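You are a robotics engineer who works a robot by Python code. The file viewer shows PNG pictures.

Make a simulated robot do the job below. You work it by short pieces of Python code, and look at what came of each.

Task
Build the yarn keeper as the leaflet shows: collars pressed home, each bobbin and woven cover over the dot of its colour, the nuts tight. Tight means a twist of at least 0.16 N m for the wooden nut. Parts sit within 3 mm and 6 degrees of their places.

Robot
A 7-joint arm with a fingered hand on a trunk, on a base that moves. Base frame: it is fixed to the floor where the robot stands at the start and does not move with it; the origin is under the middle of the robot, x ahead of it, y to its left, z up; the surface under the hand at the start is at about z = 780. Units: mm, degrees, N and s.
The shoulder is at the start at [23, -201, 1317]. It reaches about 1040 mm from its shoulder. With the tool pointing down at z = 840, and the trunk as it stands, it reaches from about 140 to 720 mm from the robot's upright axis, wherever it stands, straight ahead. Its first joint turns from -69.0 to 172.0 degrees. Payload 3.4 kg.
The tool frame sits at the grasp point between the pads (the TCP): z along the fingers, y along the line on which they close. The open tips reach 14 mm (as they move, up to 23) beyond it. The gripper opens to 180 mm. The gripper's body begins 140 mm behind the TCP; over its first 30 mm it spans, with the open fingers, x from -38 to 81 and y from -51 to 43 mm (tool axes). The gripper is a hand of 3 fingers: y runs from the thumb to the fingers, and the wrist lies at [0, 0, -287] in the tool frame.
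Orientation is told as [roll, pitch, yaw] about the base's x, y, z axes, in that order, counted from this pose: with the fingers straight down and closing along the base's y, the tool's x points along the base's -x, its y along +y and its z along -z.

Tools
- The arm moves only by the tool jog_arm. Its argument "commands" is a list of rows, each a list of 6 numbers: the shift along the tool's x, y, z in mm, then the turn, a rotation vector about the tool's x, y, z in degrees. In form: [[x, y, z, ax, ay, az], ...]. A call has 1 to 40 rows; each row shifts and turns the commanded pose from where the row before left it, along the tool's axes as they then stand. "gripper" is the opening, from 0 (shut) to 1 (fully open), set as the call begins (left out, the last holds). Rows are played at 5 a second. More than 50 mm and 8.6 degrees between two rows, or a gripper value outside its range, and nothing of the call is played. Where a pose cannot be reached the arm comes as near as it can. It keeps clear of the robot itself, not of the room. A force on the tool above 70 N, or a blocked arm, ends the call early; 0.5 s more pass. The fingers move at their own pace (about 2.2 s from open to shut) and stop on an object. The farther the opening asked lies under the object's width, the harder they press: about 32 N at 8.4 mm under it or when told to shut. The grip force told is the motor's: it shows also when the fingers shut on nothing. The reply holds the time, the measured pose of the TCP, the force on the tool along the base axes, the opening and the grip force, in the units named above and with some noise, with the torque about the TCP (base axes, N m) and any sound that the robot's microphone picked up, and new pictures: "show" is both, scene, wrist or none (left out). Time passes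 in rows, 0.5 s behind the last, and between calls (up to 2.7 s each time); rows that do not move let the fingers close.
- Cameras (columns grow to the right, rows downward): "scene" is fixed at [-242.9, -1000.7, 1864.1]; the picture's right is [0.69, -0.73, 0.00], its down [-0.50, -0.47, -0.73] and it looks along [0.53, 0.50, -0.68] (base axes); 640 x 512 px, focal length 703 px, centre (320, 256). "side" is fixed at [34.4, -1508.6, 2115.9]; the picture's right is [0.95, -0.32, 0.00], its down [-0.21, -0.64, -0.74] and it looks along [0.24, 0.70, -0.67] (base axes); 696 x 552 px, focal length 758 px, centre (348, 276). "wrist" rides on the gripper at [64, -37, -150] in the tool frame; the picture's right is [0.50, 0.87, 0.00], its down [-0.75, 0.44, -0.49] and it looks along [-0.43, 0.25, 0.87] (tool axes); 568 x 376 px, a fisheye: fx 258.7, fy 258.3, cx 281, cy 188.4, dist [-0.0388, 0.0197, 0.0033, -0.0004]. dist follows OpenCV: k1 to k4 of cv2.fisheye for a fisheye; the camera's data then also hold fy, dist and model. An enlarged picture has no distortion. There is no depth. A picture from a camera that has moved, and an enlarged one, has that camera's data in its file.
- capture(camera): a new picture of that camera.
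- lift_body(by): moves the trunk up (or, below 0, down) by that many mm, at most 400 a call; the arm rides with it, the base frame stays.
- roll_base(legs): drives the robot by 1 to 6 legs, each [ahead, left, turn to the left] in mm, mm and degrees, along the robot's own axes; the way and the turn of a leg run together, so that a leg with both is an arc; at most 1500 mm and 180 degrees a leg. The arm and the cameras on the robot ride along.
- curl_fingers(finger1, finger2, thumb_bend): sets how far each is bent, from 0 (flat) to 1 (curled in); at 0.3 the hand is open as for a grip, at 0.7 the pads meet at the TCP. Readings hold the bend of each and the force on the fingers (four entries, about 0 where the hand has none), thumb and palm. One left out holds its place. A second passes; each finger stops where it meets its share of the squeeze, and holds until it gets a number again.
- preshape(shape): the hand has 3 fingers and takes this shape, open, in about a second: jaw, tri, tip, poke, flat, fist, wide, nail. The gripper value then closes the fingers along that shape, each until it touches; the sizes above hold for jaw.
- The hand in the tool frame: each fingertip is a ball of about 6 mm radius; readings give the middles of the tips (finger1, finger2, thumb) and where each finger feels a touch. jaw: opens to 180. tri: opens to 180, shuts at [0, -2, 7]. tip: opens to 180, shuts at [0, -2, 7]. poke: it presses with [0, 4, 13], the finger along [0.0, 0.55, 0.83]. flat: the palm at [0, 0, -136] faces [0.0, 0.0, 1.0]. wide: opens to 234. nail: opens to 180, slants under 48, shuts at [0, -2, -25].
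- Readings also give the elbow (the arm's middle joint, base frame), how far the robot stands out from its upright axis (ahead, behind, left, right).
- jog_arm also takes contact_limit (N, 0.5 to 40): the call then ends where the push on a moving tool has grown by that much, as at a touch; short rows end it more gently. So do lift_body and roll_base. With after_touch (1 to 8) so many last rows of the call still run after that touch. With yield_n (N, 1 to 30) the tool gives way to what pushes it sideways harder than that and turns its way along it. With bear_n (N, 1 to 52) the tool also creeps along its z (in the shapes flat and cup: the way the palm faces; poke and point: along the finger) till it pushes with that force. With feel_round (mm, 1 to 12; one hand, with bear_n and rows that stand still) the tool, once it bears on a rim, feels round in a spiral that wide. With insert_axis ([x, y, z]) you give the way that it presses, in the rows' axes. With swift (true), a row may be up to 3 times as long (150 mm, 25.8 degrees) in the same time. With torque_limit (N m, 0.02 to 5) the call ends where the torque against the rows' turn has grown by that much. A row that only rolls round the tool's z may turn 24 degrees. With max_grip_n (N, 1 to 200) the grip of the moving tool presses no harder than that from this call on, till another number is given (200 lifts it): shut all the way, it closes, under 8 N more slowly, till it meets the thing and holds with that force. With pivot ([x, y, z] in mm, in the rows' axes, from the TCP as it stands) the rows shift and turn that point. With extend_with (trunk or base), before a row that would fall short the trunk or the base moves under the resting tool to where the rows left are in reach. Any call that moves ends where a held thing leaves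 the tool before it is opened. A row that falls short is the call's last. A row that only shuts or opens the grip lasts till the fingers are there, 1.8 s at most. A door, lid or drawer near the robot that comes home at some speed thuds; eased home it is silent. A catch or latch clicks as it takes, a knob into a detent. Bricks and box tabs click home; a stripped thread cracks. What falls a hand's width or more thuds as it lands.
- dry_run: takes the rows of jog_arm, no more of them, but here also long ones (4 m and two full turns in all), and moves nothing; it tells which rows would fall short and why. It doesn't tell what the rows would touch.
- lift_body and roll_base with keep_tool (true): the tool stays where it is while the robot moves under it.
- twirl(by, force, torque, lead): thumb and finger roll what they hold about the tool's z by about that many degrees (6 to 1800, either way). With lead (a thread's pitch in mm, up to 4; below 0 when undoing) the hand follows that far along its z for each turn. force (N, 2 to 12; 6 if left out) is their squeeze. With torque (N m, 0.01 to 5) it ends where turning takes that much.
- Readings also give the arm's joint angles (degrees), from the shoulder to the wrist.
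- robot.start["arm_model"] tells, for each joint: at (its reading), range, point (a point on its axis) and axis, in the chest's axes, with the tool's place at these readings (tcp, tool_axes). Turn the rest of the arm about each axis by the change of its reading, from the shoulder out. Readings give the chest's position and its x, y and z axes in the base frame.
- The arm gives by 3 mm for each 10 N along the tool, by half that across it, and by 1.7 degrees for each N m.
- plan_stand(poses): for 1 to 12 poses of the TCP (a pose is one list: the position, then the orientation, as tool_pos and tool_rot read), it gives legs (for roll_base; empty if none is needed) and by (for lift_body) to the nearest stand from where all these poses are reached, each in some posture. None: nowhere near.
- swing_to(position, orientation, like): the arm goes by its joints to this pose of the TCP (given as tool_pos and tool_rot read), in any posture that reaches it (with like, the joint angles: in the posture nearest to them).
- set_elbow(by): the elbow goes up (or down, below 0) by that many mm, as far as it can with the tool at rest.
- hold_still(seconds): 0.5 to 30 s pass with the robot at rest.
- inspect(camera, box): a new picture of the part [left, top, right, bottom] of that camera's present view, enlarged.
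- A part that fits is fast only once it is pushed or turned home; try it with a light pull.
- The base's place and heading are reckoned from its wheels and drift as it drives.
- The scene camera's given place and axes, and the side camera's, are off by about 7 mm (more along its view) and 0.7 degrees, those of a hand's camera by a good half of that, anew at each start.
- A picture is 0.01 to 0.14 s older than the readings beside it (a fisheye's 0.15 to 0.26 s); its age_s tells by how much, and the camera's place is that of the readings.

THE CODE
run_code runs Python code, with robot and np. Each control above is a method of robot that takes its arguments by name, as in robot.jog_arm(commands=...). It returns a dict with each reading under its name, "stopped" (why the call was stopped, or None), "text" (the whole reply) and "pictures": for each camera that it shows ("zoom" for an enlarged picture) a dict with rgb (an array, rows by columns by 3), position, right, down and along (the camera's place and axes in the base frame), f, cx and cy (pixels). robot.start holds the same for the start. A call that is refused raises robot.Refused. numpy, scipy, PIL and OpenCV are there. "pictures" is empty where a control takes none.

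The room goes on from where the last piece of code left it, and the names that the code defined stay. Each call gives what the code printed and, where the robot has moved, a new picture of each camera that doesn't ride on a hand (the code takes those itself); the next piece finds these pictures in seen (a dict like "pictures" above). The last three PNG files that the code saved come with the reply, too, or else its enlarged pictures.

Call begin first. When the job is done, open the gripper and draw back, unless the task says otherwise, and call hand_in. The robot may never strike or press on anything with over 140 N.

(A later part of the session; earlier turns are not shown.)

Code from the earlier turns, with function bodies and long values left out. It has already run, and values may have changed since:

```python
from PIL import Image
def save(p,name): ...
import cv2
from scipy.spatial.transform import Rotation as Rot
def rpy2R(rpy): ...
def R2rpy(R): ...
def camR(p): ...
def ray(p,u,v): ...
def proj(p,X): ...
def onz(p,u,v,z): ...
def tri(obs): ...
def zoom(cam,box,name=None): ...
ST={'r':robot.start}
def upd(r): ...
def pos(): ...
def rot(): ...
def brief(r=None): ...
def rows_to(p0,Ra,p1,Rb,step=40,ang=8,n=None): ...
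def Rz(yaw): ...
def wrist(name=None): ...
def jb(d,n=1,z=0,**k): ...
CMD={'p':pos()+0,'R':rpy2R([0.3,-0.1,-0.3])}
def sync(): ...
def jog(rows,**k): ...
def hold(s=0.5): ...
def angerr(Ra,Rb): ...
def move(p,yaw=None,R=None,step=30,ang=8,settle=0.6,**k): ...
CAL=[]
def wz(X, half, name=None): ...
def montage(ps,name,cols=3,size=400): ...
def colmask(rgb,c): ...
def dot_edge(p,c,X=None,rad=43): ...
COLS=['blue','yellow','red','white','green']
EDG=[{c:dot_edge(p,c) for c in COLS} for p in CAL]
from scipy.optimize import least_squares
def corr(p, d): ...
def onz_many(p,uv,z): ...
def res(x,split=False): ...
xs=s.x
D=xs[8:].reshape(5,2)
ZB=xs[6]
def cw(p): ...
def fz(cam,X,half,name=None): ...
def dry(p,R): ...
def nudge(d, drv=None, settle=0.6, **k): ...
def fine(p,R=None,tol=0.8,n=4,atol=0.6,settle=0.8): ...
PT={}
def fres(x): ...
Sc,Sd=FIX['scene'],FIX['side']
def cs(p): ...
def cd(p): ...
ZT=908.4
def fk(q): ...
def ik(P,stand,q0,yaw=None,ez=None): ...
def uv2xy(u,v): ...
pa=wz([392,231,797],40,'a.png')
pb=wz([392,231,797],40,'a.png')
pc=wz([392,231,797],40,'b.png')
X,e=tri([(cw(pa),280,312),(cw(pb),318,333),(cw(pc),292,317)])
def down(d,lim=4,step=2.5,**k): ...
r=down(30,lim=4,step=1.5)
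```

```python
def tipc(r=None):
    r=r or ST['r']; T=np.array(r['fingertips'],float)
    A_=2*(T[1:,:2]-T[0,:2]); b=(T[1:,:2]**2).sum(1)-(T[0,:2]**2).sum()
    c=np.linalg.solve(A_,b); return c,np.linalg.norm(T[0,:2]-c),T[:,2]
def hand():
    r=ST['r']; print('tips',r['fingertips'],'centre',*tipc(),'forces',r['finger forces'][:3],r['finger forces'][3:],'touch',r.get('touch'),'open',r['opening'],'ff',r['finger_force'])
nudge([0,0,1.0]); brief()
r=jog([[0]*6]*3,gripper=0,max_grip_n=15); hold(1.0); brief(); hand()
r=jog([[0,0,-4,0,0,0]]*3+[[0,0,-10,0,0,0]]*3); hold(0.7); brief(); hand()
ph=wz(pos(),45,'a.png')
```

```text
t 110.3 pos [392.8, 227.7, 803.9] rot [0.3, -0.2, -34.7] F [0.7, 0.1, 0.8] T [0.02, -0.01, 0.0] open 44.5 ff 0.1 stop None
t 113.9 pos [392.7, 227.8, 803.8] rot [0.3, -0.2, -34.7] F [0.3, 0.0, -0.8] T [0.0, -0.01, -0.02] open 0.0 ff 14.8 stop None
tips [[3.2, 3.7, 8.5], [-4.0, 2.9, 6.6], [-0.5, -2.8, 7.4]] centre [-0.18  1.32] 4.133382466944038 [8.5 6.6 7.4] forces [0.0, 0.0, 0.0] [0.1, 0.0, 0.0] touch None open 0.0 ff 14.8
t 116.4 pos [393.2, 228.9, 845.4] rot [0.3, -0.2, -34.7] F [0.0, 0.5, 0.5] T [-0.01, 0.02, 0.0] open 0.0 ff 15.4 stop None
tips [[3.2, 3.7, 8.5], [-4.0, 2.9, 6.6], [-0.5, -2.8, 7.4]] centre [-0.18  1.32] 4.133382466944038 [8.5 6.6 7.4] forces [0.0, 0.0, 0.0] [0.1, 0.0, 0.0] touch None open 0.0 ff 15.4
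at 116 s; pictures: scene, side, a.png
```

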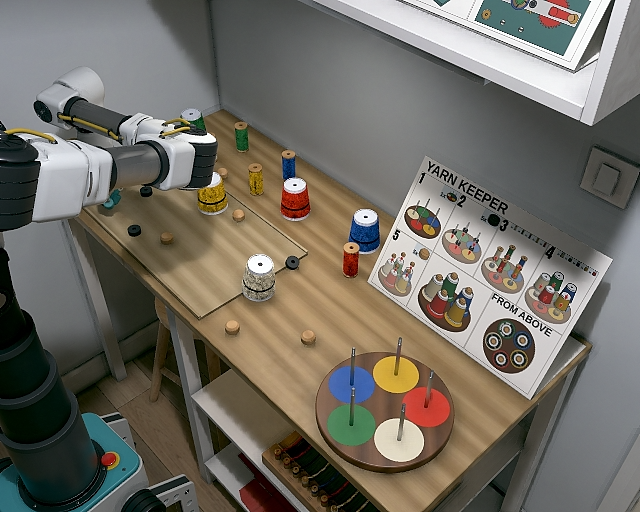

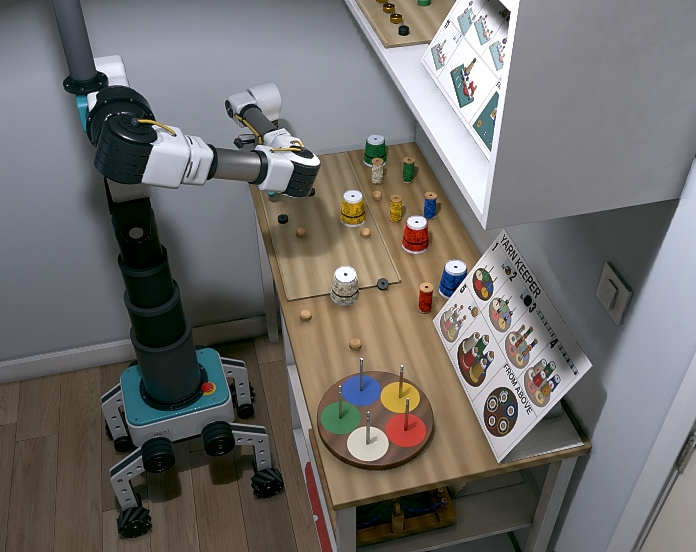

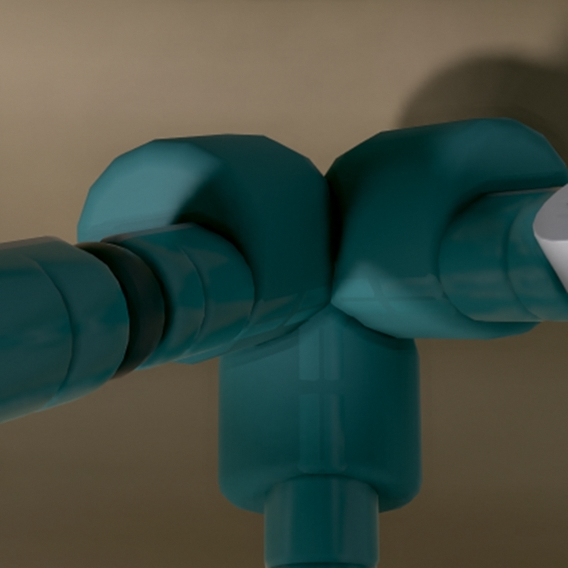

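```python
X=onz(Sd,283,217,800); print(X, onz(Sc,134,228,800))
move([392,228,870],yaw=-35,gripper=70/180,settle=0.8)
move([X[0],X[1],870],yaw=-35,settle=1.2); brief(); hand()
pa=wz(X,40,'a.png'); w=wrist('b.png')
```

```text
[398.35 148.73 800.  ] [397.88 149.45 800.  ]
t 120.4 pos [397.0, 149.4, 869.0] rot [-0.3, 0.1, -35.1] F [0.5, -0.6, 0.6] T [0.02, 0.0, 0.0] open 70.0 ff 0.0 stop None
tips [[35.7, 22.1, 6.5], [-36.2, 21.4, 6.9], [1.1, -40.6, 6.9]] centre [-0.05  0.93] 41.5456945441332 [6.5 6.9 6.9] forces [0.1, 0.0, 0.1] [0.1, 0.0, 0.1] touch None open 70.0 ff 0.0
at 120 s; pictures: scene, side, a.png, b.png
```

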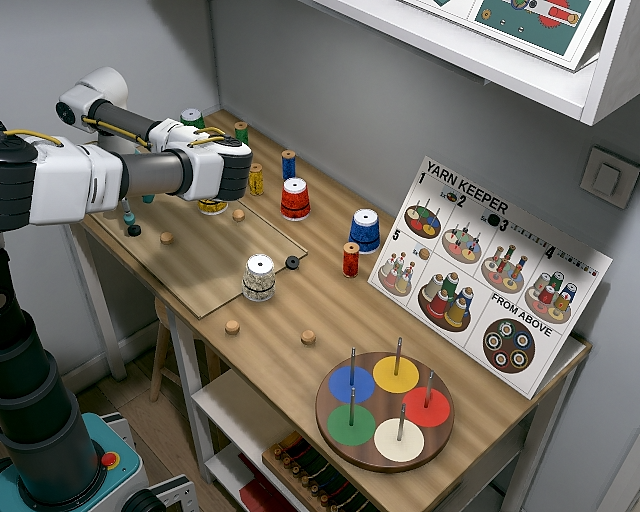

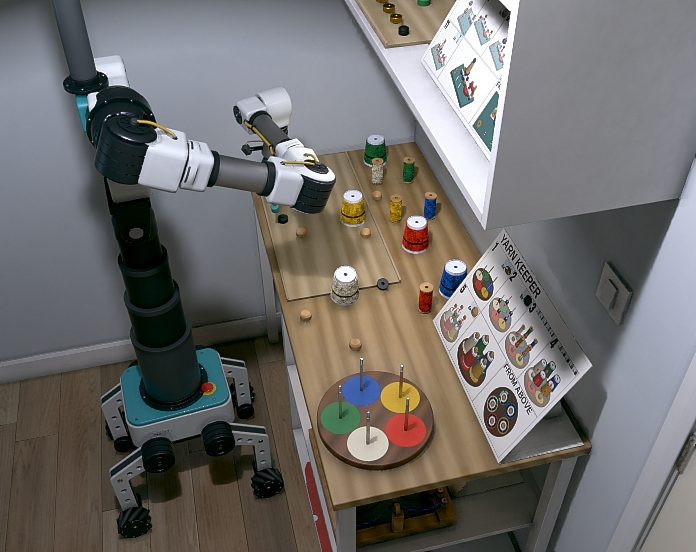

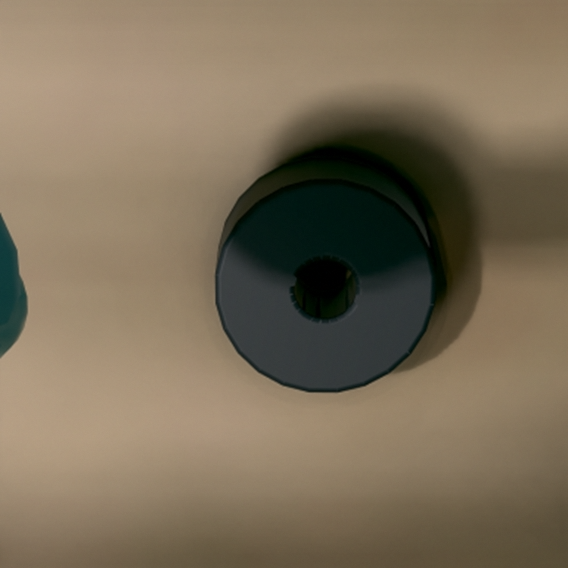

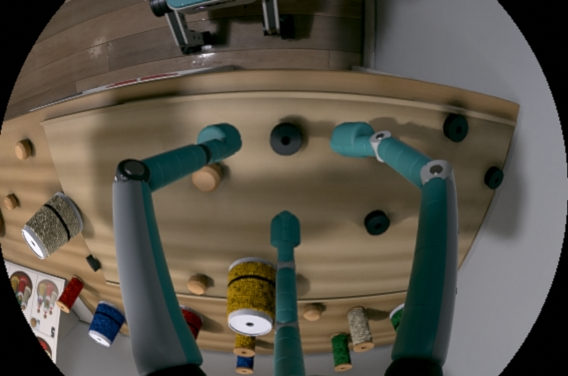

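```python
X=onz(cw(pa),324,288,800); print(X)
L=[]
move([X[0],X[1],850],yaw=-35,gripper=50/180,step=10,settle=1.0); fine([X[0],X[1],850],tol=1.0); brief(); L.append(wz(X,60))
move([X[0],X[1],825],step=6,settle=0.6); brief(); L.append(wz(X,60))
move([X[0],X[1],812],step=4,settle=0.6); brief(); L.append(wz(X,60))
r=down(12,lim=3,step=1.0); brief(); hand(); L.append(wz(X,60))
montage(L,'a.png',cols=4,size=350)
```

```text
[396.27 151.72 800.  ]
t 125.1 pos [396.6, 151.9, 849.9] rot [-0.3, 0.1, -35.1] F [1.3, 0.2, -0.2] T [0.02, -0.01, 0.04] open 50.0 ff 0.1 stop None
t 127.2 pos [396.8, 151.4, 825.5] rot [-0.3, 0.1, -35.1] F [0.0, -0.3, -1.2] T [0.04, 0.02, 0.04] open 50.0 ff 0.0 stop None
t 129.0 pos [397.9, 152.4, 811.3] rot [-0.3, 0.1, -35.1] F [-0.3, -0.3, 0.8] T [0.03, -0.02, 0.0] open 50.0 ff 0.1 stop None
t 132.1 pos [397.3, 152.5, 802.4] rot [-0.3, 0.1, -35.1] F [-0.4, 0.1, 0.2] T [-0.02, -0.01, 0.01] open 49.8 ff 0.1 stop stopped in row 12: the force on the tool changed by as much as was asked; the commanded pose now lies on the row's line, as far along as the tool got
tips [[27.0, 16.1, 6.5], [-27.3, 15.7, 6.4], [-0.6, -31.6, 6.9]] centre [-0.03 -0.09] 31.511473790699274 [6.5 6.4 6.9] forces [0.0, 0.1, 0.0] [0.1, 0.0, 0.0] touch None open 49.8 ff 0.1
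at 132 s; pictures: scene, side, a.png
```

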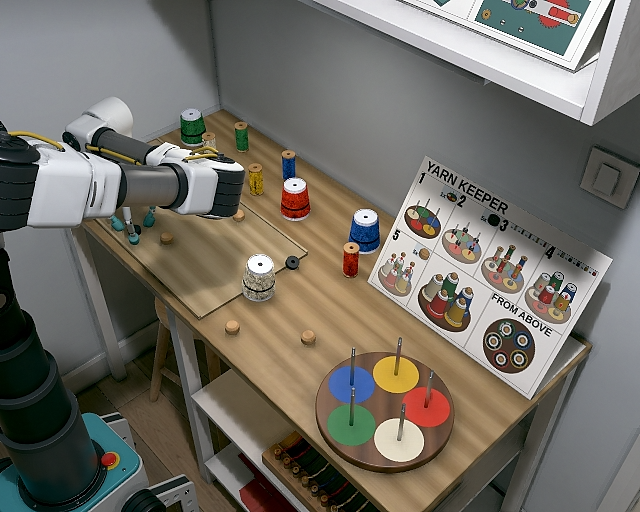

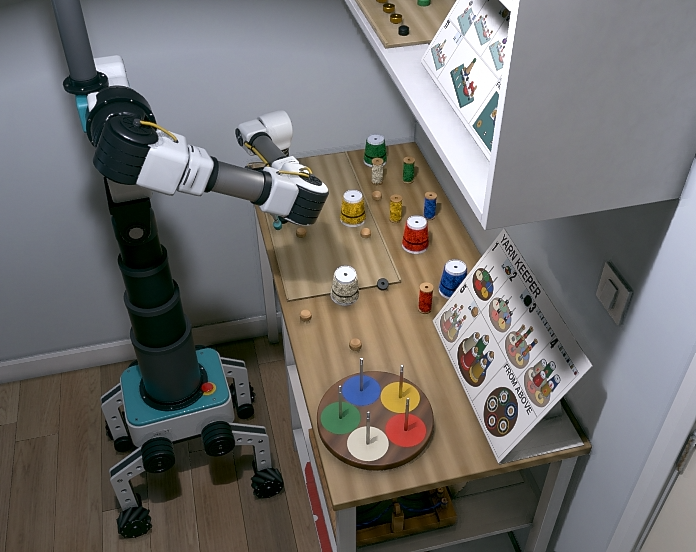

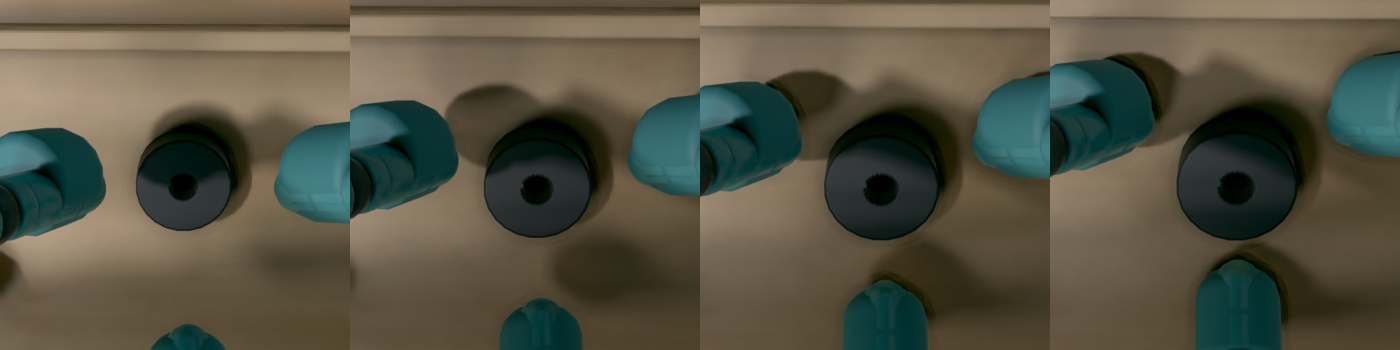

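```python
def circ(c,r,R=np.eye(3),n=48):
    a=np.linspace(0,2*np.pi,n); return np.array(c)+(np.c_[r*np.cos(a),r*np.sin(a),0*a])@R.T
def draw(im,q,P,col=(255,0,255)):
    uv=proj(q,P); cv2.polylines(im,[np.round(uv*16).astype(np.int32)],False,col,1,cv2.LINE_AA,4)
def tips_overlay(p):
    q=cw(p); im=p['rgb'].copy()
    for t in ST['r']['fingertips']:
        c=pos()+rot()@np.array(t); draw(im,q,circ(c,6,camR(q).T),(255,255,0))
    return im
im0=tips_overlay(L[-1]); draw(im0,cw(L[-1]),circ(X,15))
nudge([0,0,0.8]); brief()
r=jog([[0]*6]*2,gripper=0,max_grip_n=15); hold(1.0); brief(); hand()
p=wz(X,45); im1=tips_overlay(p); draw(im1,cw(p),circ(X,15))
montage([im0,im1],'a.png',cols=2,size=568)
```

```text
t 133.0 pos [397.5, 152.7, 802.4] rot [-0.3, 0.0, -35.1] F [0.6, -0.4, 0.5] T [0.03, 0.02, 0.04] open 49.8 ff 0.0 stop None
t 135.8 pos [396.4, 151.4, 803.0] rot [-0.3, 0.1, -35.1] F [0.3, 0.0, -0.3] T [-0.02, 0.02, 0.03] open 26.0 ff 15.3 stop None
tips [[14.7, 10.4, 7.5], [-15.6, 10.1, 6.1], [0.0, -16.2, 5.1]] centre [-0.36  1.36] 17.565624658636292 [7.5 6.1 5.1] forces [13.0, 13.1, 0.0] [0.1, 15.2, 0.0] touch [[12.9, 7.7, 6.5], [-13.1, 8.0, 7.1], [0.1, -13.0, 6.2]] open 26.0 ff 15.3
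at 136 s; pictures: scene, side, a.png
```

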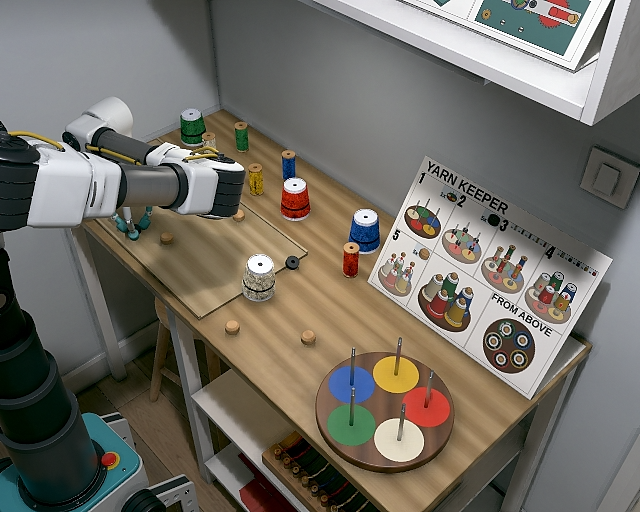

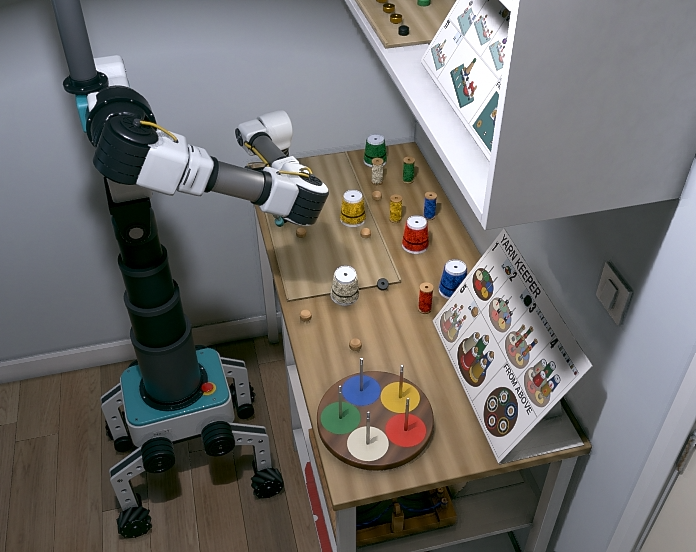

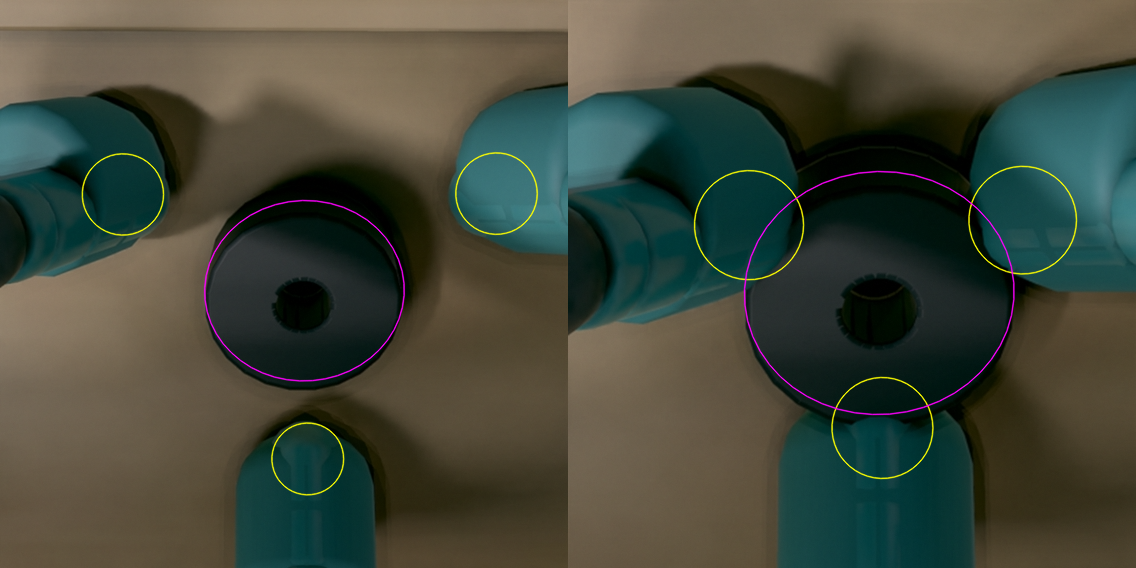

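```python
r=jog([[0,0,-4,0,0,0]]*3+[[0,0,-12,0,0,0]]*4); hold(1.0); brief(); hand()
# nominal mount from start data
st=robot.start
def toolcam(p):
    # the picture's camera expressed in the tool frame
    q=cw(p); R=p['tR']; t=dict(q)
    t['position']=R.T@(q['position']-p['tp'])
    for k in ('right','down','along'): t[k]=R.T@q[k]
    return t
ph=wz(pos()+[0,0,-5],40)
t=toolcam(ph); print(t['position'],t['right'],t['down'],t['along'],t['f'],t['cx'],t['cy'])
def bright(rgb,g=0.55): return (255*(rgb/255.)**g).astype(np.uint8)
Image.fromarray(cv2.resize(bright(ph['rgb']),None,fx=2,fy=2,interpolation=cv2.INTER_CUBIC)).save('a.png')
```

```text
t 138.7 pos [395.9, 152.2, 863.1] rot [-0.3, 0.0, -35.1] F [-0.1, -0.5, -0.1] T [0.01, 0.02, 0.01] open 25.8 ff 14.9 stop None
tips [[14.3, 8.9, 6.6], [-16.3, 9.2, 6.9], [-0.7, -16.5, 6.6]] centre [-1.08  0.85] 17.357920933904538 [6.6 6.9 6.6] forces [12.8, 12.8, 0.0] [0.1, 15.5, 0.0] touch [[13.3, 6.8, 5.6], [-14.3, 7.3, 6.8], [-0.2, -14.1, 6.5]] open 25.8 ff 14.9
[  64.51  -40.86 -152.74] [ 0.5   0.87 -0.  ] [-0.76  0.43 -0.49] [-0.42  0.25  0.87] 1788.5 291.1 409.4
at 139 s; pictures: scene, side, a.png
```

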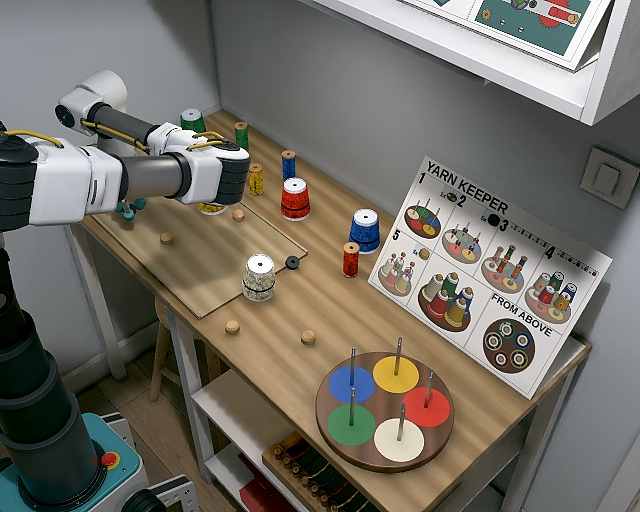

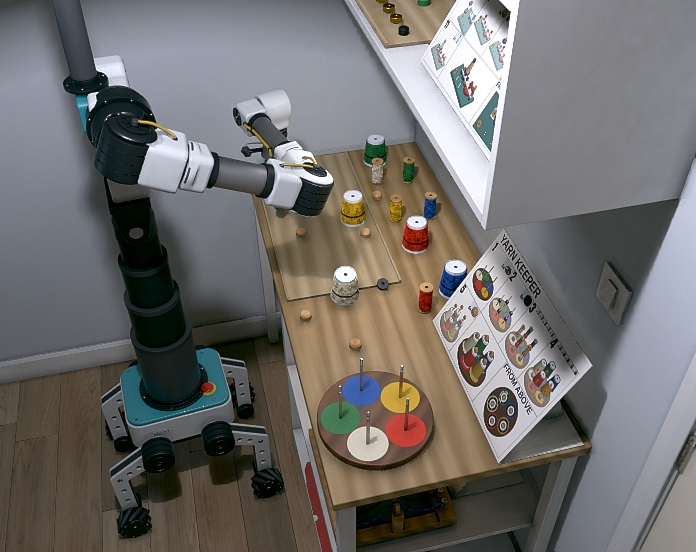

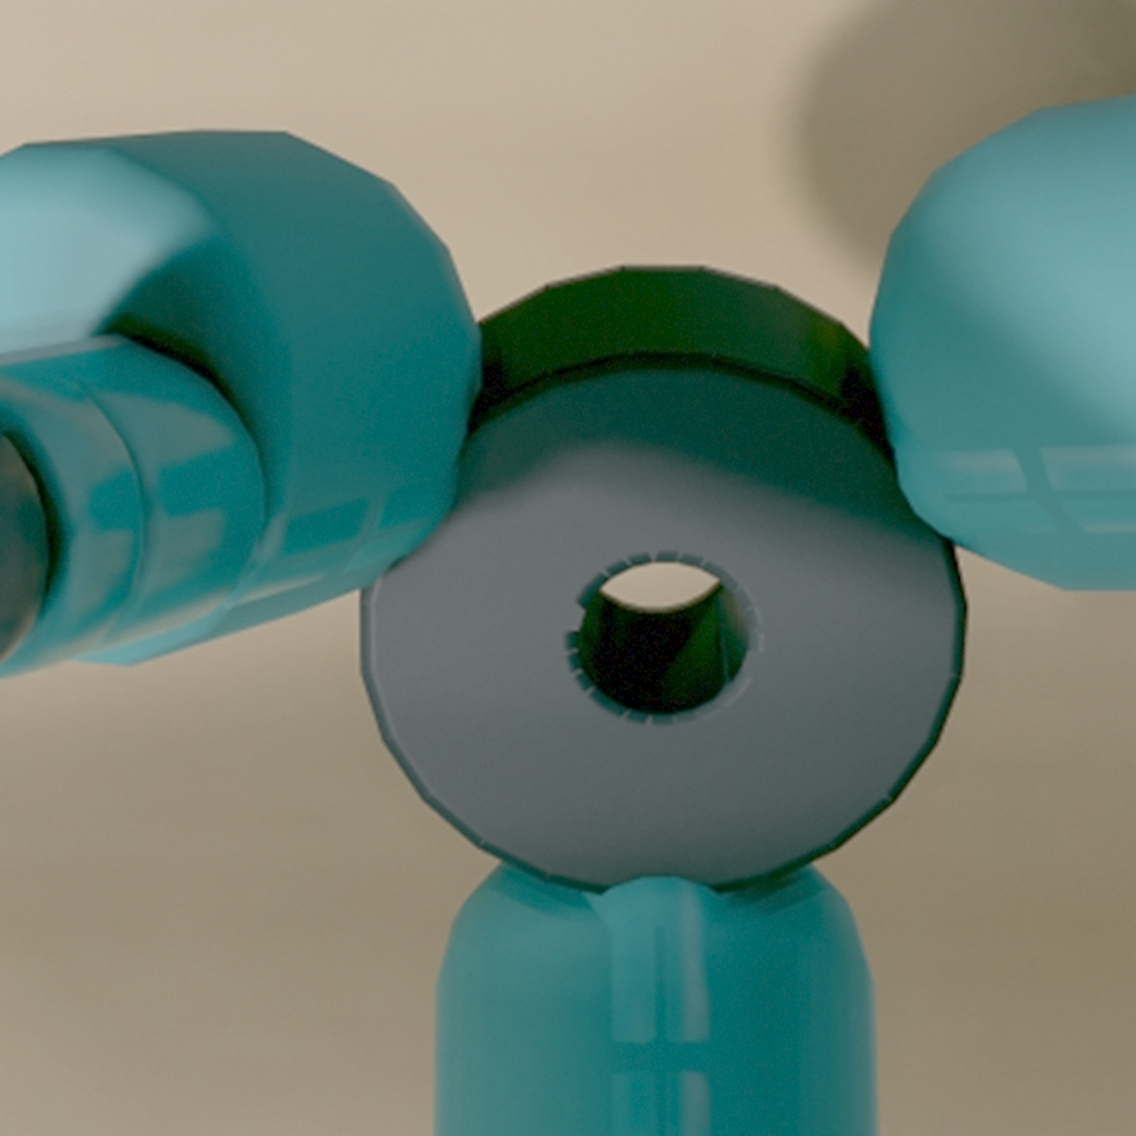

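```python
for p in CAL+[pa,pb,pc,ph]+L:
    R=p['tR']; f=p['full']
    print(p['tp'],R.T@(np.array(p['position'])-p['tp']),R.T@(np.array(f['position'])-p['tp']),(R.T@camR(p).T)[:,2]*100)
for i in range(4):
    r=robot.jog_arm(commands=[[0]*6],show='wrist'); upd(r); w=r['pictures']['wrist']; print(r['tool_pos'],r['tool_rot'],rot().T@(w['position']-pos()),r['fingertips'])
r=robot.capture(camera='wrist'); print(r.keys()); print(r['text'])
```

```text
[ 400.  -544.1  989.8] [  61.95  -38.37 -148.72] [  61.95  -38.37 -148.72] [-42.4   24.56  87.17]
[ 399.2 -544.   990.1] [  64.93  -37.7  -147.76] [  64.93  -37.7  -147.76] [-42.95  24.62  86.89]
[ 399.6 -546.5  990. ] [  65.3   -35.09 -148.65] [  65.3   -35.09 -148.65] [-42.51  24.88  87.03]
[ 399.7 -546.2  990.1] [  65.38  -36.31 -148.07] [  65.38  -36.31 -148.07] [-42.65  24.74  87.  ]
[ 399.3 -545.6  990.9] [  64.56  -36.59 -147.76] [  64.56  -36.59 -147.76] [-42.71  24.41  87.06]
[ 399.4 -545.   941.8] [  64.82  -36.35 -147.99] [  64.82  -36.35 -147.99] [-42.69  24.38  87.08]
[ 384.9 -565.2  973.4] [  63.3   -36.82 -150.16] [  63.3   -36.82 -150.16] [-42.54  24.66  87.07]
[ 385.2 -565.5  974.7] [  63.5   -36.83 -148.4 ] [  63.5   -36.83 -148.4 ] [-42.66  24.5   87.06]
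[ 385.1 -565.5  975. ] [  63.84  -37.41 -148.79] [  63.84  -37.41 -148.79] [-42.65  24.81  86.98]
[ 384.9 -564.9  975.7] [  64.57  -36.8  -149.48] [  64.57  -36.8  -149.48] [-42.65  24.35  87.1 ]
[ 399.  -480.8  975.8] [  64.01  -37.2  -148.46] [  64.01  -37.2  -148.46] [-42.55  24.91  87.  ]
[ 428.8 -601.8  975.5] [  62.38  -36.07 -147.85] [  62.38  -36.07 -147.85] [-42.69  24.84  86.95]
[ 385.  -565.8  939.6] [  63.98  -36.57 -148.25] [  63.98  -36.57 -148.25] [-42.65  24.81  86.98]
[397.  149.4 869. ] [  64.73  -35.83 -149.6 ] [  64.73  -35.83 -149.6 ] [-42.69  24.44  87.07]
[392.3 228.2 859.2] [  65.79  -38.03 -149.76] [  65.79  -38.03 -149.76] [-42.73  24.69  86.99]
[392.1 229.9 860.2] [  64.29  -36.31 -149.62] [  64.29  -36.31 -149.62] [-42.48  24.25  87.23]
[395.9 152.2 863.1] [  63.28  -35.96 -147.51] [  63.28  -35.96 -147.51] [-42.58  24.5   87.1 ]
[396.6 151.9 849.9] [  65.49  -37.71 -149.49] [  65.49  -37.71 -149.49] [-42.7   24.38  87.08]
[396.8 151.4 825.5] [  63.86  -35.33 -147.91] [  63.86  -35.33 -147.91] [-42.66  24.46  87.08]
[397.9 152.4 811.3] [  62.76  -37.25 -149.4 ] [  62.76  -37.25 -149.4 ] [-42.74  24.37  87.07]
[397.3 152.5 802.4] [  63.56  -37.33 -149.5 ] [  63.56  -37.33 -149.5 ] [-42.77  24.56  86.99]
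[395.9, 152.2, 863.1] [-0.3, 0.1, -35.1] [  63.53  -35.95 -147.4 ] [[14.3, 8.9, 6.6], [-16.3, 9.2, 6.9], [-0.7, -16.5, 6.6]]
[395.8, 152.2, 863.1] [-0.3, 0.1, -35.1] [  63.45  -35.9  -147.4 ] [[14.3, 8.9, 6.6], [-16.3, 9.2, 6.9], [-0.7, -16.5, 6.6]]
[395.9, 152.2, 863.1] [-0.3, 0.1, -35.1] [  63.53  -35.95 -147.4 ] [[14.3, 8.9, 6.6], [-16.3, 9.2, 6.9], [-0.7, -16.5, 6.6]]
[395.9, 152.2, 863.1] [-0.3, 0.1, -35.1] [  63.53  -35.95 -147.4 ] [[14.3, 8.9, 6.6], [-16.3, 9.2, 6.9], [-0.7, -16.5, 6.6]]
dict_keys(['stopped', 'text', 'taken', 'pictures'])
taken
at 140 s; pictures: scene, side
```

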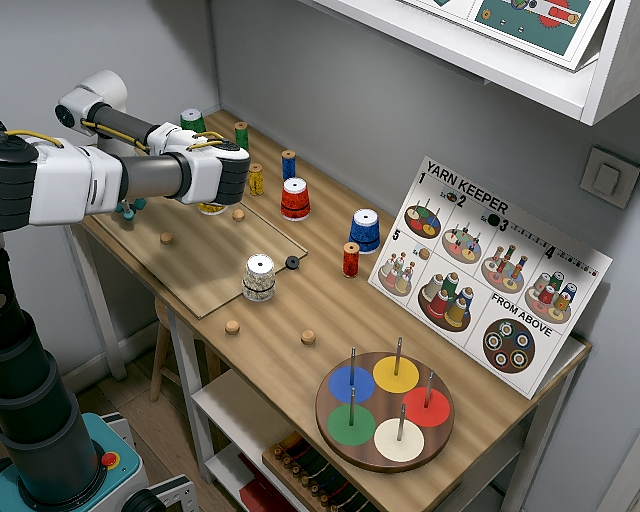

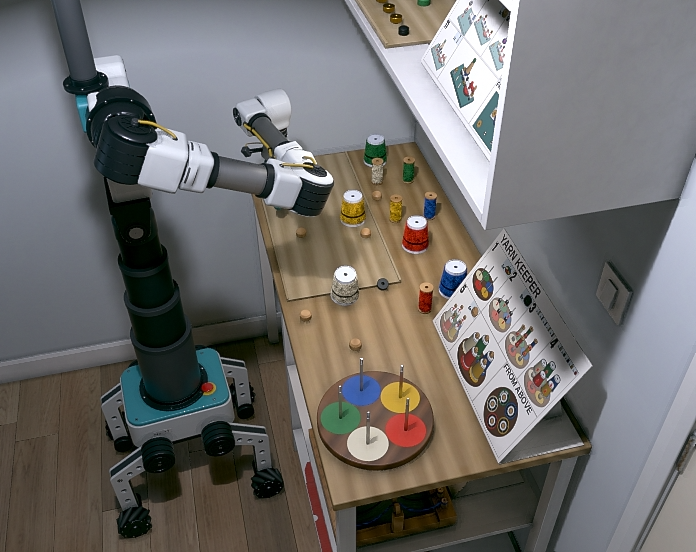

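```python
CP=[([400,-545,990],[0,0,0]),([400,-545,990],[0,0,60]),([400,-545,990],[0,0,-60]),([400,-545,990],[0,0,-120]),([400,-545,990],[0,0,-180]),([400,-545,940],[0,0,-120]),([385,-565,975],[14,0,-90]),([385,-565,975],[-14,0,-90]),([385,-565,975],[0,14,-60]),([385,-565,975],[0,-14,-60]),([400,-480,975],[0,0,-60]),([430,-600,975],[0,0,0]),([385,-565,940],[0,0,0])]
RN=np.mean([p['tR'].T@camR(p).T for p in CAL+[pa,pb,pc]],0); U,_,Vt=np.linalg.svd(RN); RN=U@Vt
def mkcam(p,tp,tR,m):
    q={k:p[k] for k in ('f','cx','cy','rgb') if k in p}
    for k in ('model','fy','dist'):
        if k in p: q[k]=p[k]
    q['position']=np.array(tp)+tR@m[:3]; Rc=tR@RN@Rot.from_rotvec(np.radians(m[3:6])).as_matrix()
    q['right'],q['down'],q['along']=Rc.T; return q
def pent(cx,cy,a,rad=74.): 
    t=np.radians(a-72*np.arange(5)); return np.c_[cx+rad*np.cos(t),cy+rad*np.sin(t)]
# subpixel edge refinement along normals
def refine(p,q,C,rad,z,w=4,n=90):
    im=cv2.GaussianBlur(p['rgb'].astype(np.float32),(0,0),0.8)
    a=np.linspace(0,2*np.pi,n,endpoint=False); dirs=np.c_[np.cos(a),np.sin(a),0*a]
    c=np.r_[C,z]; u0=proj(q,c+rad*dirs); nn=proj(q,c+(rad+1)*dirs)-u0; nn/=np.linalg.norm(nn,axis=1)[:,None]
    s=np.arange(-w,w+.01,0.25); P=u0[:,None]+nn[:,None]*s[None,:,None]
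    V=cv2.remap(im,P[...,0].astype(np.float32),P[...,1].astype(np.float32),cv2.INTER_LINEAR)
    g=np.linalg.norm(V[:,2:]-V[:,:-2],axis=2); i=g.argmax(1)
    H,W=im.shape[:2]
    ok=(i>1)&(i<g.shape[1]-2)&(g.max(1)>3)&(u0[:,0]>w+2)&(u0[:,0]<W-w-3)&(u0[:,1]>w+2)&(u0[:,1]<H-w-3)
    gg=np.clip(g-0.6*g.max(1)[:,None],0,None); sm=(gg*s[None,1:-1]).sum(1)/np.maximum(gg.sum(1),1e-6)
    return (u0+nn*sm[:,None])[ok]
def viewfit(p,E,q0,Dc,rad,z):
    def f(d):
        q=corr(q0,d); return np.concatenate([np.linalg.norm(onz_many(q,E[c],z)[:,:2]-Dc[i],axis=1)-rad for i,c in enumerate(COLS) if E[c] is not None and len(E[c])])
    s=least_squares(f,np.zeros(6),loss='cauchy',f_scale=0.3); return corr(q0,s.x),np.median(np.abs(s.fun))
EDG2=[]
for p,e in zip(CAL,EDG):
    q,m=viewfit(p,e,cw(p),D,xs[7],ZB)
    EDG2.append({c:refine(p,q,D[i],xs[7],ZB) for i,c in enumerate(COLS)})
def res2(x,split=False):
    out=[]; Dc=pent(*x[8:12]); W=Rot.from_rotvec(np.radians([x[12],x[13],0])).as_matrix(); c0=np.array([390,-555,975.])
    for p,e,(tp,rpy) in zip(CAL,EDG2,CP):
        q=mkcam(p,c0+W@(np.array(tp)-c0),W@rpy2R(rpy),x[:6])
        out.append(np.concatenate([np.linalg.norm(onz_many(q,e[c],x[6])[:,:2]-Dc[i],axis=1)-x[7] for i,c in enumerate(COLS)]))
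    return out if split else np.concatenate(out)
a0=np.degrees(np.arctan2(*(D[0]-D.mean(0))[::-1]))
s=least_squares(res2,np.r_[65,-42,-155,0,0,0,803,42.5,D.mean(0),a0,74,0,0],loss='cauchy',f_scale=0.3)
print(s.x); print([round(float(np.median(np.abs(o))),2) for o in res2(s.x,True)])
x2=s.x
print([round(viewfit(p,e,cw(p),pent(*x2[8:12]),x2[7],x2[6])[1],2) for p,e in zip(CAL,EDG2)])
```

```text
[  68.53  -42.51 -158.11   -0.51   -0.08    0.01  805.68   43.19  401.75 -583.3    93.88   74.52    0.11    0.02]
[0.12, 0.24, 1.01, 0.29, 0.36, 0.13, 0.17, 0.17, 0.32, 0.9, 0.31, 0.28, 0.5]
[np.float64(0.05), np.float64(0.06), np.float64(0.05), np.float64(0.06), np.float64(0.06), np.float64(0.05), np.float64(0.06), np.float64(0.05), np.float64(0.05), np.float64(0.05), np.float64(0.06), np.float64(0.06), np.float64(0.05)]
at 140 s; pictures: none, as the robot has not moved
```

```python
# plate shape: dot radius relative to circle radius 74
def f_all(x):
    out=[]; Dc=pent(401.75,-583.3,93.88,74.)
    for k,(p,e) in enumerate(zip(CAL,EDG2)):
        q=corr(cw(p),x[1+6*k:7+6*k])
        out.append(np.concatenate([np.linalg.norm(onz_many(q,e[c],803.)[:,:2]-Dc[i],axis=1)-x[0] for i,c in enumerate(COLS)]))
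    return np.concatenate(out)
s=least_squares(f_all,np.r_[42.8,np.zeros(6*13)],loss='cauchy',f_scale=0.3); s=least_squares(f_all,s.x,loss='cauchy',f_scale=0.1)
RD=s.x[0]; print('dot radius',RD,np.median(np.abs(s.fun)))
QV=[corr(cw(p),s.x[1+6*k:7+6*k]) for k,p in enumerate(CAL)]
def he(x,src,show=False):
    m=x[:6]; sc=x[6]; W=Rot.from_rotvec(np.radians(x[7:10])).as_matrix(); t=x[10:13]; c0=np.array([401.75,-583.3,803.]); out=[]
    Rm=RN@Rot.from_rotvec(np.radians(m[3:])).as_matrix()
    for q,p,(tp,rpy) in zip(QV,CAL,CP):
        Rc=W@camR(q).T; pc_=c0+t+W@(sc*(q['position']-c0))
        Rt=Rc@Rm.T; pt=pc_-Rt@m[:3]
        if src=='cmd': P,R=np.array(tp),rpy2R(rpy)
        elif src=='read': P,R=p['tp'],p['tR']
        else:
            R=camR(p).T@RN.T; U,_,Vt=np.linalg.svd(R); R=U@Vt; P=np.array(p['position'])-R@np.array([64,-37,-150.])
        e=np.r_[pt-P,np.degrees(Rot.from_matrix(Rt@R.T).as_rotvec())]
        if show: print(e)
        out+=list(e[:3]/0.5)+list(e[3:]/0.15)
    return np.array(out)
for src in ('cmd','read','cam'):
    s=least_squares(he,np.r_[65,-42,-155,0,0,0,1,np.zeros(6)],args=(src,),loss='soft_l1')
    e=s.fun.reshape(-1,6); print(src,s.x[:6],'scale',round(s.x[6],4),s.x[7:],'rms',e[:,:3].std(0)*.5,e[:,3:].std(0)*.15)
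    if src=='cmd': he(s.x,src,True); xc=s.x
```

```text
dot radius 42.884470656524265 0.05345812576555886
cmd [  65.11  -42.47 -154.85   -0.16    0.22   -0.05] scale 0.9969 [ 0.1   0.12  0.18  0.26 -0.2   1.99] rms [0.29 0.17 0.49] [0.11 0.17 0.15]
[ 0.34  0.14 -0.87 -0.14  0.06 -0.05]
[-0.15  0.08 -0.45 -0.06  0.02  0.03]
[-0.06 -0.   -0.03  0.   -0.43  0.05]
[0.39 0.11 0.25 0.03 0.09 0.29]
[-0.02  0.11  0.44  0.09  0.08  0.28]
[-0.25 -0.07  0.57  0.1  -0.14  0.13]
[ 0.38  0.24 -0.71  0.04  0.13 -0.1 ]
[ 0.03 -0.2  -0.39  0.09 -0.28 -0.03]
[ 0.2  -0.09  0.14 -0.16 -0.21 -0.1 ]
[-0.01  0.08  0.35 -0.16 -0.07 -0.21]
[-0.66 -0.18  0.73 -0.19  0.06  0.11]
[ 0.03 -0.42  0.09  0.09  0.11 -0.13]
[-0.34  0.12 -0.49  0.06  0.09 -0.13]
read [  65.21  -42.33 -153.23   -0.13    0.14    0.2 ] scale 0.9938 [-0.04  0.01 -0.   -0.03 -0.84  1.65] rms [0.3  0.69 0.47] [0.06 0.07 0.04]
cam [  65.31  -42.58 -154.62   -0.09    0.2     0.16] scale 0.9986 [ 0.04  0.02  0.09  0.52 -0.65 -0.14] rms [0.52 0.56 0.46] [0.05 0.06 0.07]
at 140 s; pictures: none, as the robot has not moved
```

```python
MT=np.array([65.2,-42.45,-154.5,-0.12,0.19,0.17])
def tc(p): return mkcam(p,np.zeros(3),np.eye(3),MT)
def toolpose(p):
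    Rr=camR(p).T@RN.T; U,_,Vt=np.linalg.svd(Rr); Rr=U@Vt
    R=Rot.from_matrix([Rr,p['tR']]).mean().as_matrix()
    P=0.5*(np.array(p['position'])-R@np.array([64,-37,-150.])+p['tp']+np.array([0,0,-0.6]))
    return P,R
def cw2(p): return mkcam(p,*toolpose(p),MT)
t=tc(ph)
for z in (-1,0,1,2,3):
    c=onz(t,332.5,319,z); print(z,c,'dia',np.linalg.norm(onz(t,180,315,z)-onz(t,483.5,310,z)))
c=onz(t,332.5,319,1)
for h in (11,12,13,14,15): print(h,np.linalg.norm(onz(t,332,133,1+h)[:2]-c[:2]),np.linalg.norm(onz(t,331,305,1+h)[:2]-c[:2]))
print('hole',np.linalg.norm(onz(t,290,319,1)-onz(t,375,319,1)))
PL={'c':np.array([402.1,-583.8]),'a':94.0,'z':804.0}
RP=73.85; RD=42.8
def pinxy(c): return pent(*PL['c'],PL['a'],RP)[COLS.index(c)]
print([pinxy(c) for c in COLS])
move([396,152,960],yaw=-35,settle=0)
move([430,-300,960],yaw=0,settle=0)
move([*pinxy('blue'),960],yaw=0,settle=1.0); brief(); hand(); print(ST['r']['joint angles'],ST['r']['elbow'])
p1=wz([*PL['c'],804],125,'a.png')
```

```text
-1 [ 0.56  0.14 -1.  ] dia 29.07119458070057
0 [0.13 0.42 0.  ] dia 29.260583470477115
1 [-0.29  0.7   1.  ] dia 29.449972360253668
2 [-0.71  0.97  2.  ] dia 29.639361250030213
3 [-1.13  1.25  3.  ] dia 29.828750139806772
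11 14.936731291189178 3.917884961831954
12 14.556401363033444 4.412341264780668
13 14.176135185226777 4.906812962801148
14 13.795938029343922 5.401295827783413
15 13.41581576352111 5.895787049990652
hole 8.265163635911883
[array([ 396.95, -510.13]), array([ 470.57, -556.14]), array([ 449.57, -640.37]), array([ 362.97, -646.43]), array([ 330.44, -565.93])]
t 148.8 pos [393.7, -509.0, 962.4] rot [-0.2, -0.1, -0.3] F [-0.2, 0.5, 1.1] T [0.0, -0.04, 0.01] open 26.0 ff 15.1 stop None
tips [[15.2, 9.1, 5.6], [-16.9, 9.2, 7.2], [-0.1, -15.2, 5.8]] centre [-0.87  2.25] 17.469461807825112 [5.6 7.2 5.8] forces [11.4, 15.0, 0.1] [0.0, 14.5, 0.0] touch [[11.8, 7.9, 6.4], [-15.2, 6.5, 7.3], [0.2, -13.0, 6.4]] open 26.0 ff 15.1
[65.3, 92.1, -76.8, 120.8, 84.1, -79.4, -60.4] [42.1, -587.0, 1322.5]
at 149 s; pictures: scene, side, a.png
```

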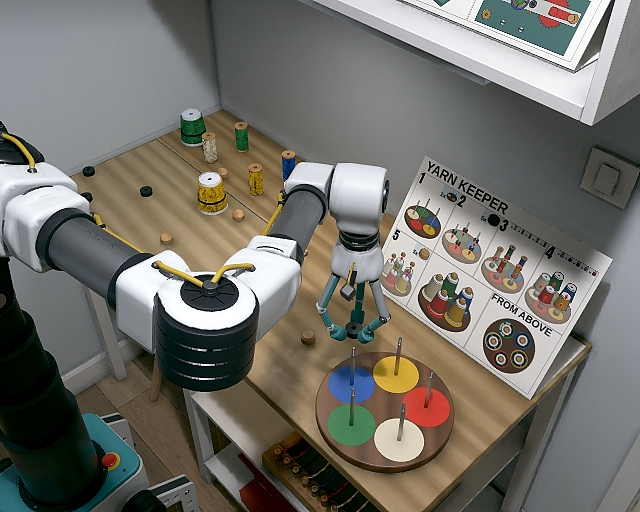

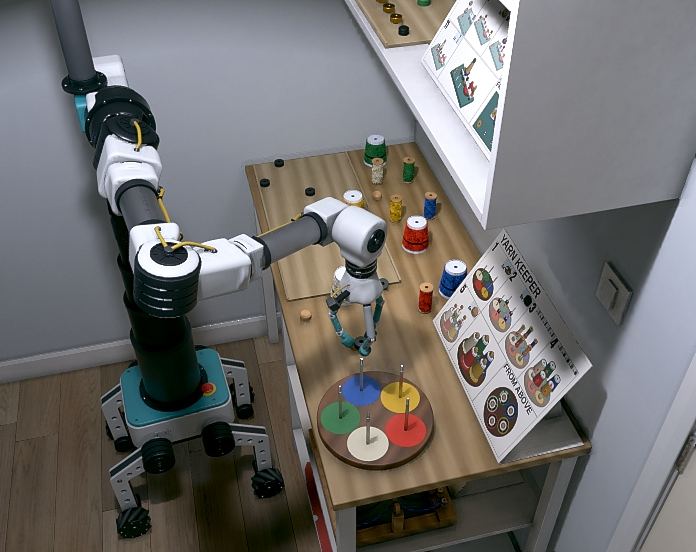

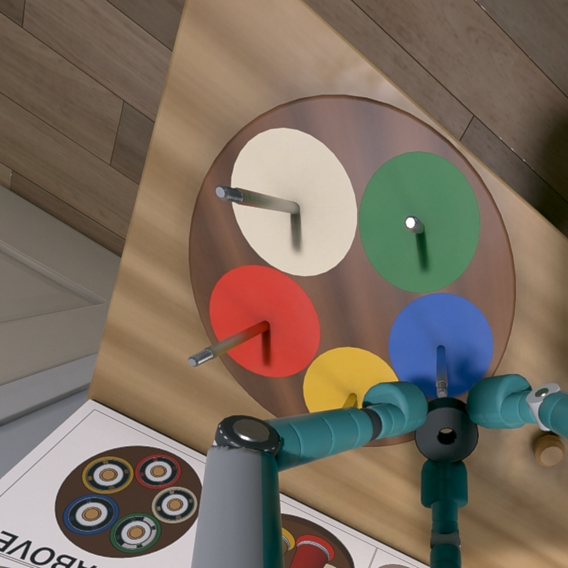

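```python
def locate(p,show=None,ws=(10,4,3),extra=None,cols=None):
    # true tool pose in the plate-fixed world, from the dot outlines
    P0,R0_=toolpose(p); Dc=pent(*PL['c'],PL['a'],RP); x=np.zeros(6)
    def cam(x): return mkcam(p,P0+x[:3],Rot.from_rotvec(np.radians(x[3:])).as_matrix()@R0_,MT)
    for w in ws:
        q=cam(x); E=[refine(p,q,Dc[i],RD,PL['z'],w=w,n=120) for i in range(5)]
        def f(x):
            q=cam(x); return np.r_[np.concatenate([np.linalg.norm(onz_many(q,E[i],PL['z'])[:,:2]-Dc[i],axis=1)-RD for i in range(5) if len(E[i])]),x[3:5]*3,x[5]*0.3]
        s=least_squares(f,x,loss='cauchy',f_scale=0.5 if w>5 else 0.15); x=s.x
    inl=int((np.abs(s.fun)<0.25).sum())
    if show:
        im=p['rgb'].copy(); q=cam(x)
        for i in range(5):
            draw(im,q,circ(np.r_[Dc[i],PL['z']],RD)); draw(im,q,circ(np.r_[Dc[i],ZT],3),(255,255,0))
        Image.fromarray(cv2.resize(im,None,fx=1.5,fy=1.5)).save(show)
    return P0+x[:3],Rot.from_rotvec(np.radians(x[3:])).as_matrix()@R0_,x,inl
P,R,x,inl=locate(p1); print(P,R2rpy(R),x,inl)
HC=np.array([-0.8,1.0,14.5])
CMD['p']=P.copy(); CMD['R']=R.copy()
def over(c,zb,H,yaw):
    R=Rz(yaw); return np.r_[pinxy(c),zb]-R@H
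move(over('blue',ZT+6,HC,0),yaw=0,step=10,settle=1.0); brief()
p2=wz([*PL['c'],804],125); P,R,x,inl=locate(p2,'a.png'); print(P,R2rpy(R),x,inl,'err',P+R@HC-np.r_[pinxy('blue'),ZT])
a=fz('side',np.r_[pinxy('blue'),ZT],25); b=fz('scene',np.r_[pinxy('blue'),ZT],25); c=wz(np.r_[pinxy('blue'),ZT+5],35)
montage([a['rgb'][:,72:624],b['rgb'][:,64:576],bright(c['rgb'])],'b.png',size=450)
```

```text
[ 395.17 -509.48  961.83] [-0.13 -0.1  -0.13] [ 0.73 -0.18  0.3  -0.   -0.05  0.1 ] 467
t 151.1 pos [397.5, -512.3, 929.0] rot [-0.2, -0.1, -0.3] F [1.1, 0.4, -0.3] T [-0.03, 0.01, -0.01] open 25.4 ff 14.6 stop None
[ 396.53 -511.68  928.78] [-0.16 -0.12 -0.13] [-1.01  0.42  0.72 -0.02 -0.02  0.08] 475 err [ 0.42 -0.6   5.88]
at 151 s; pictures: scene, side, a.png, b.png
```

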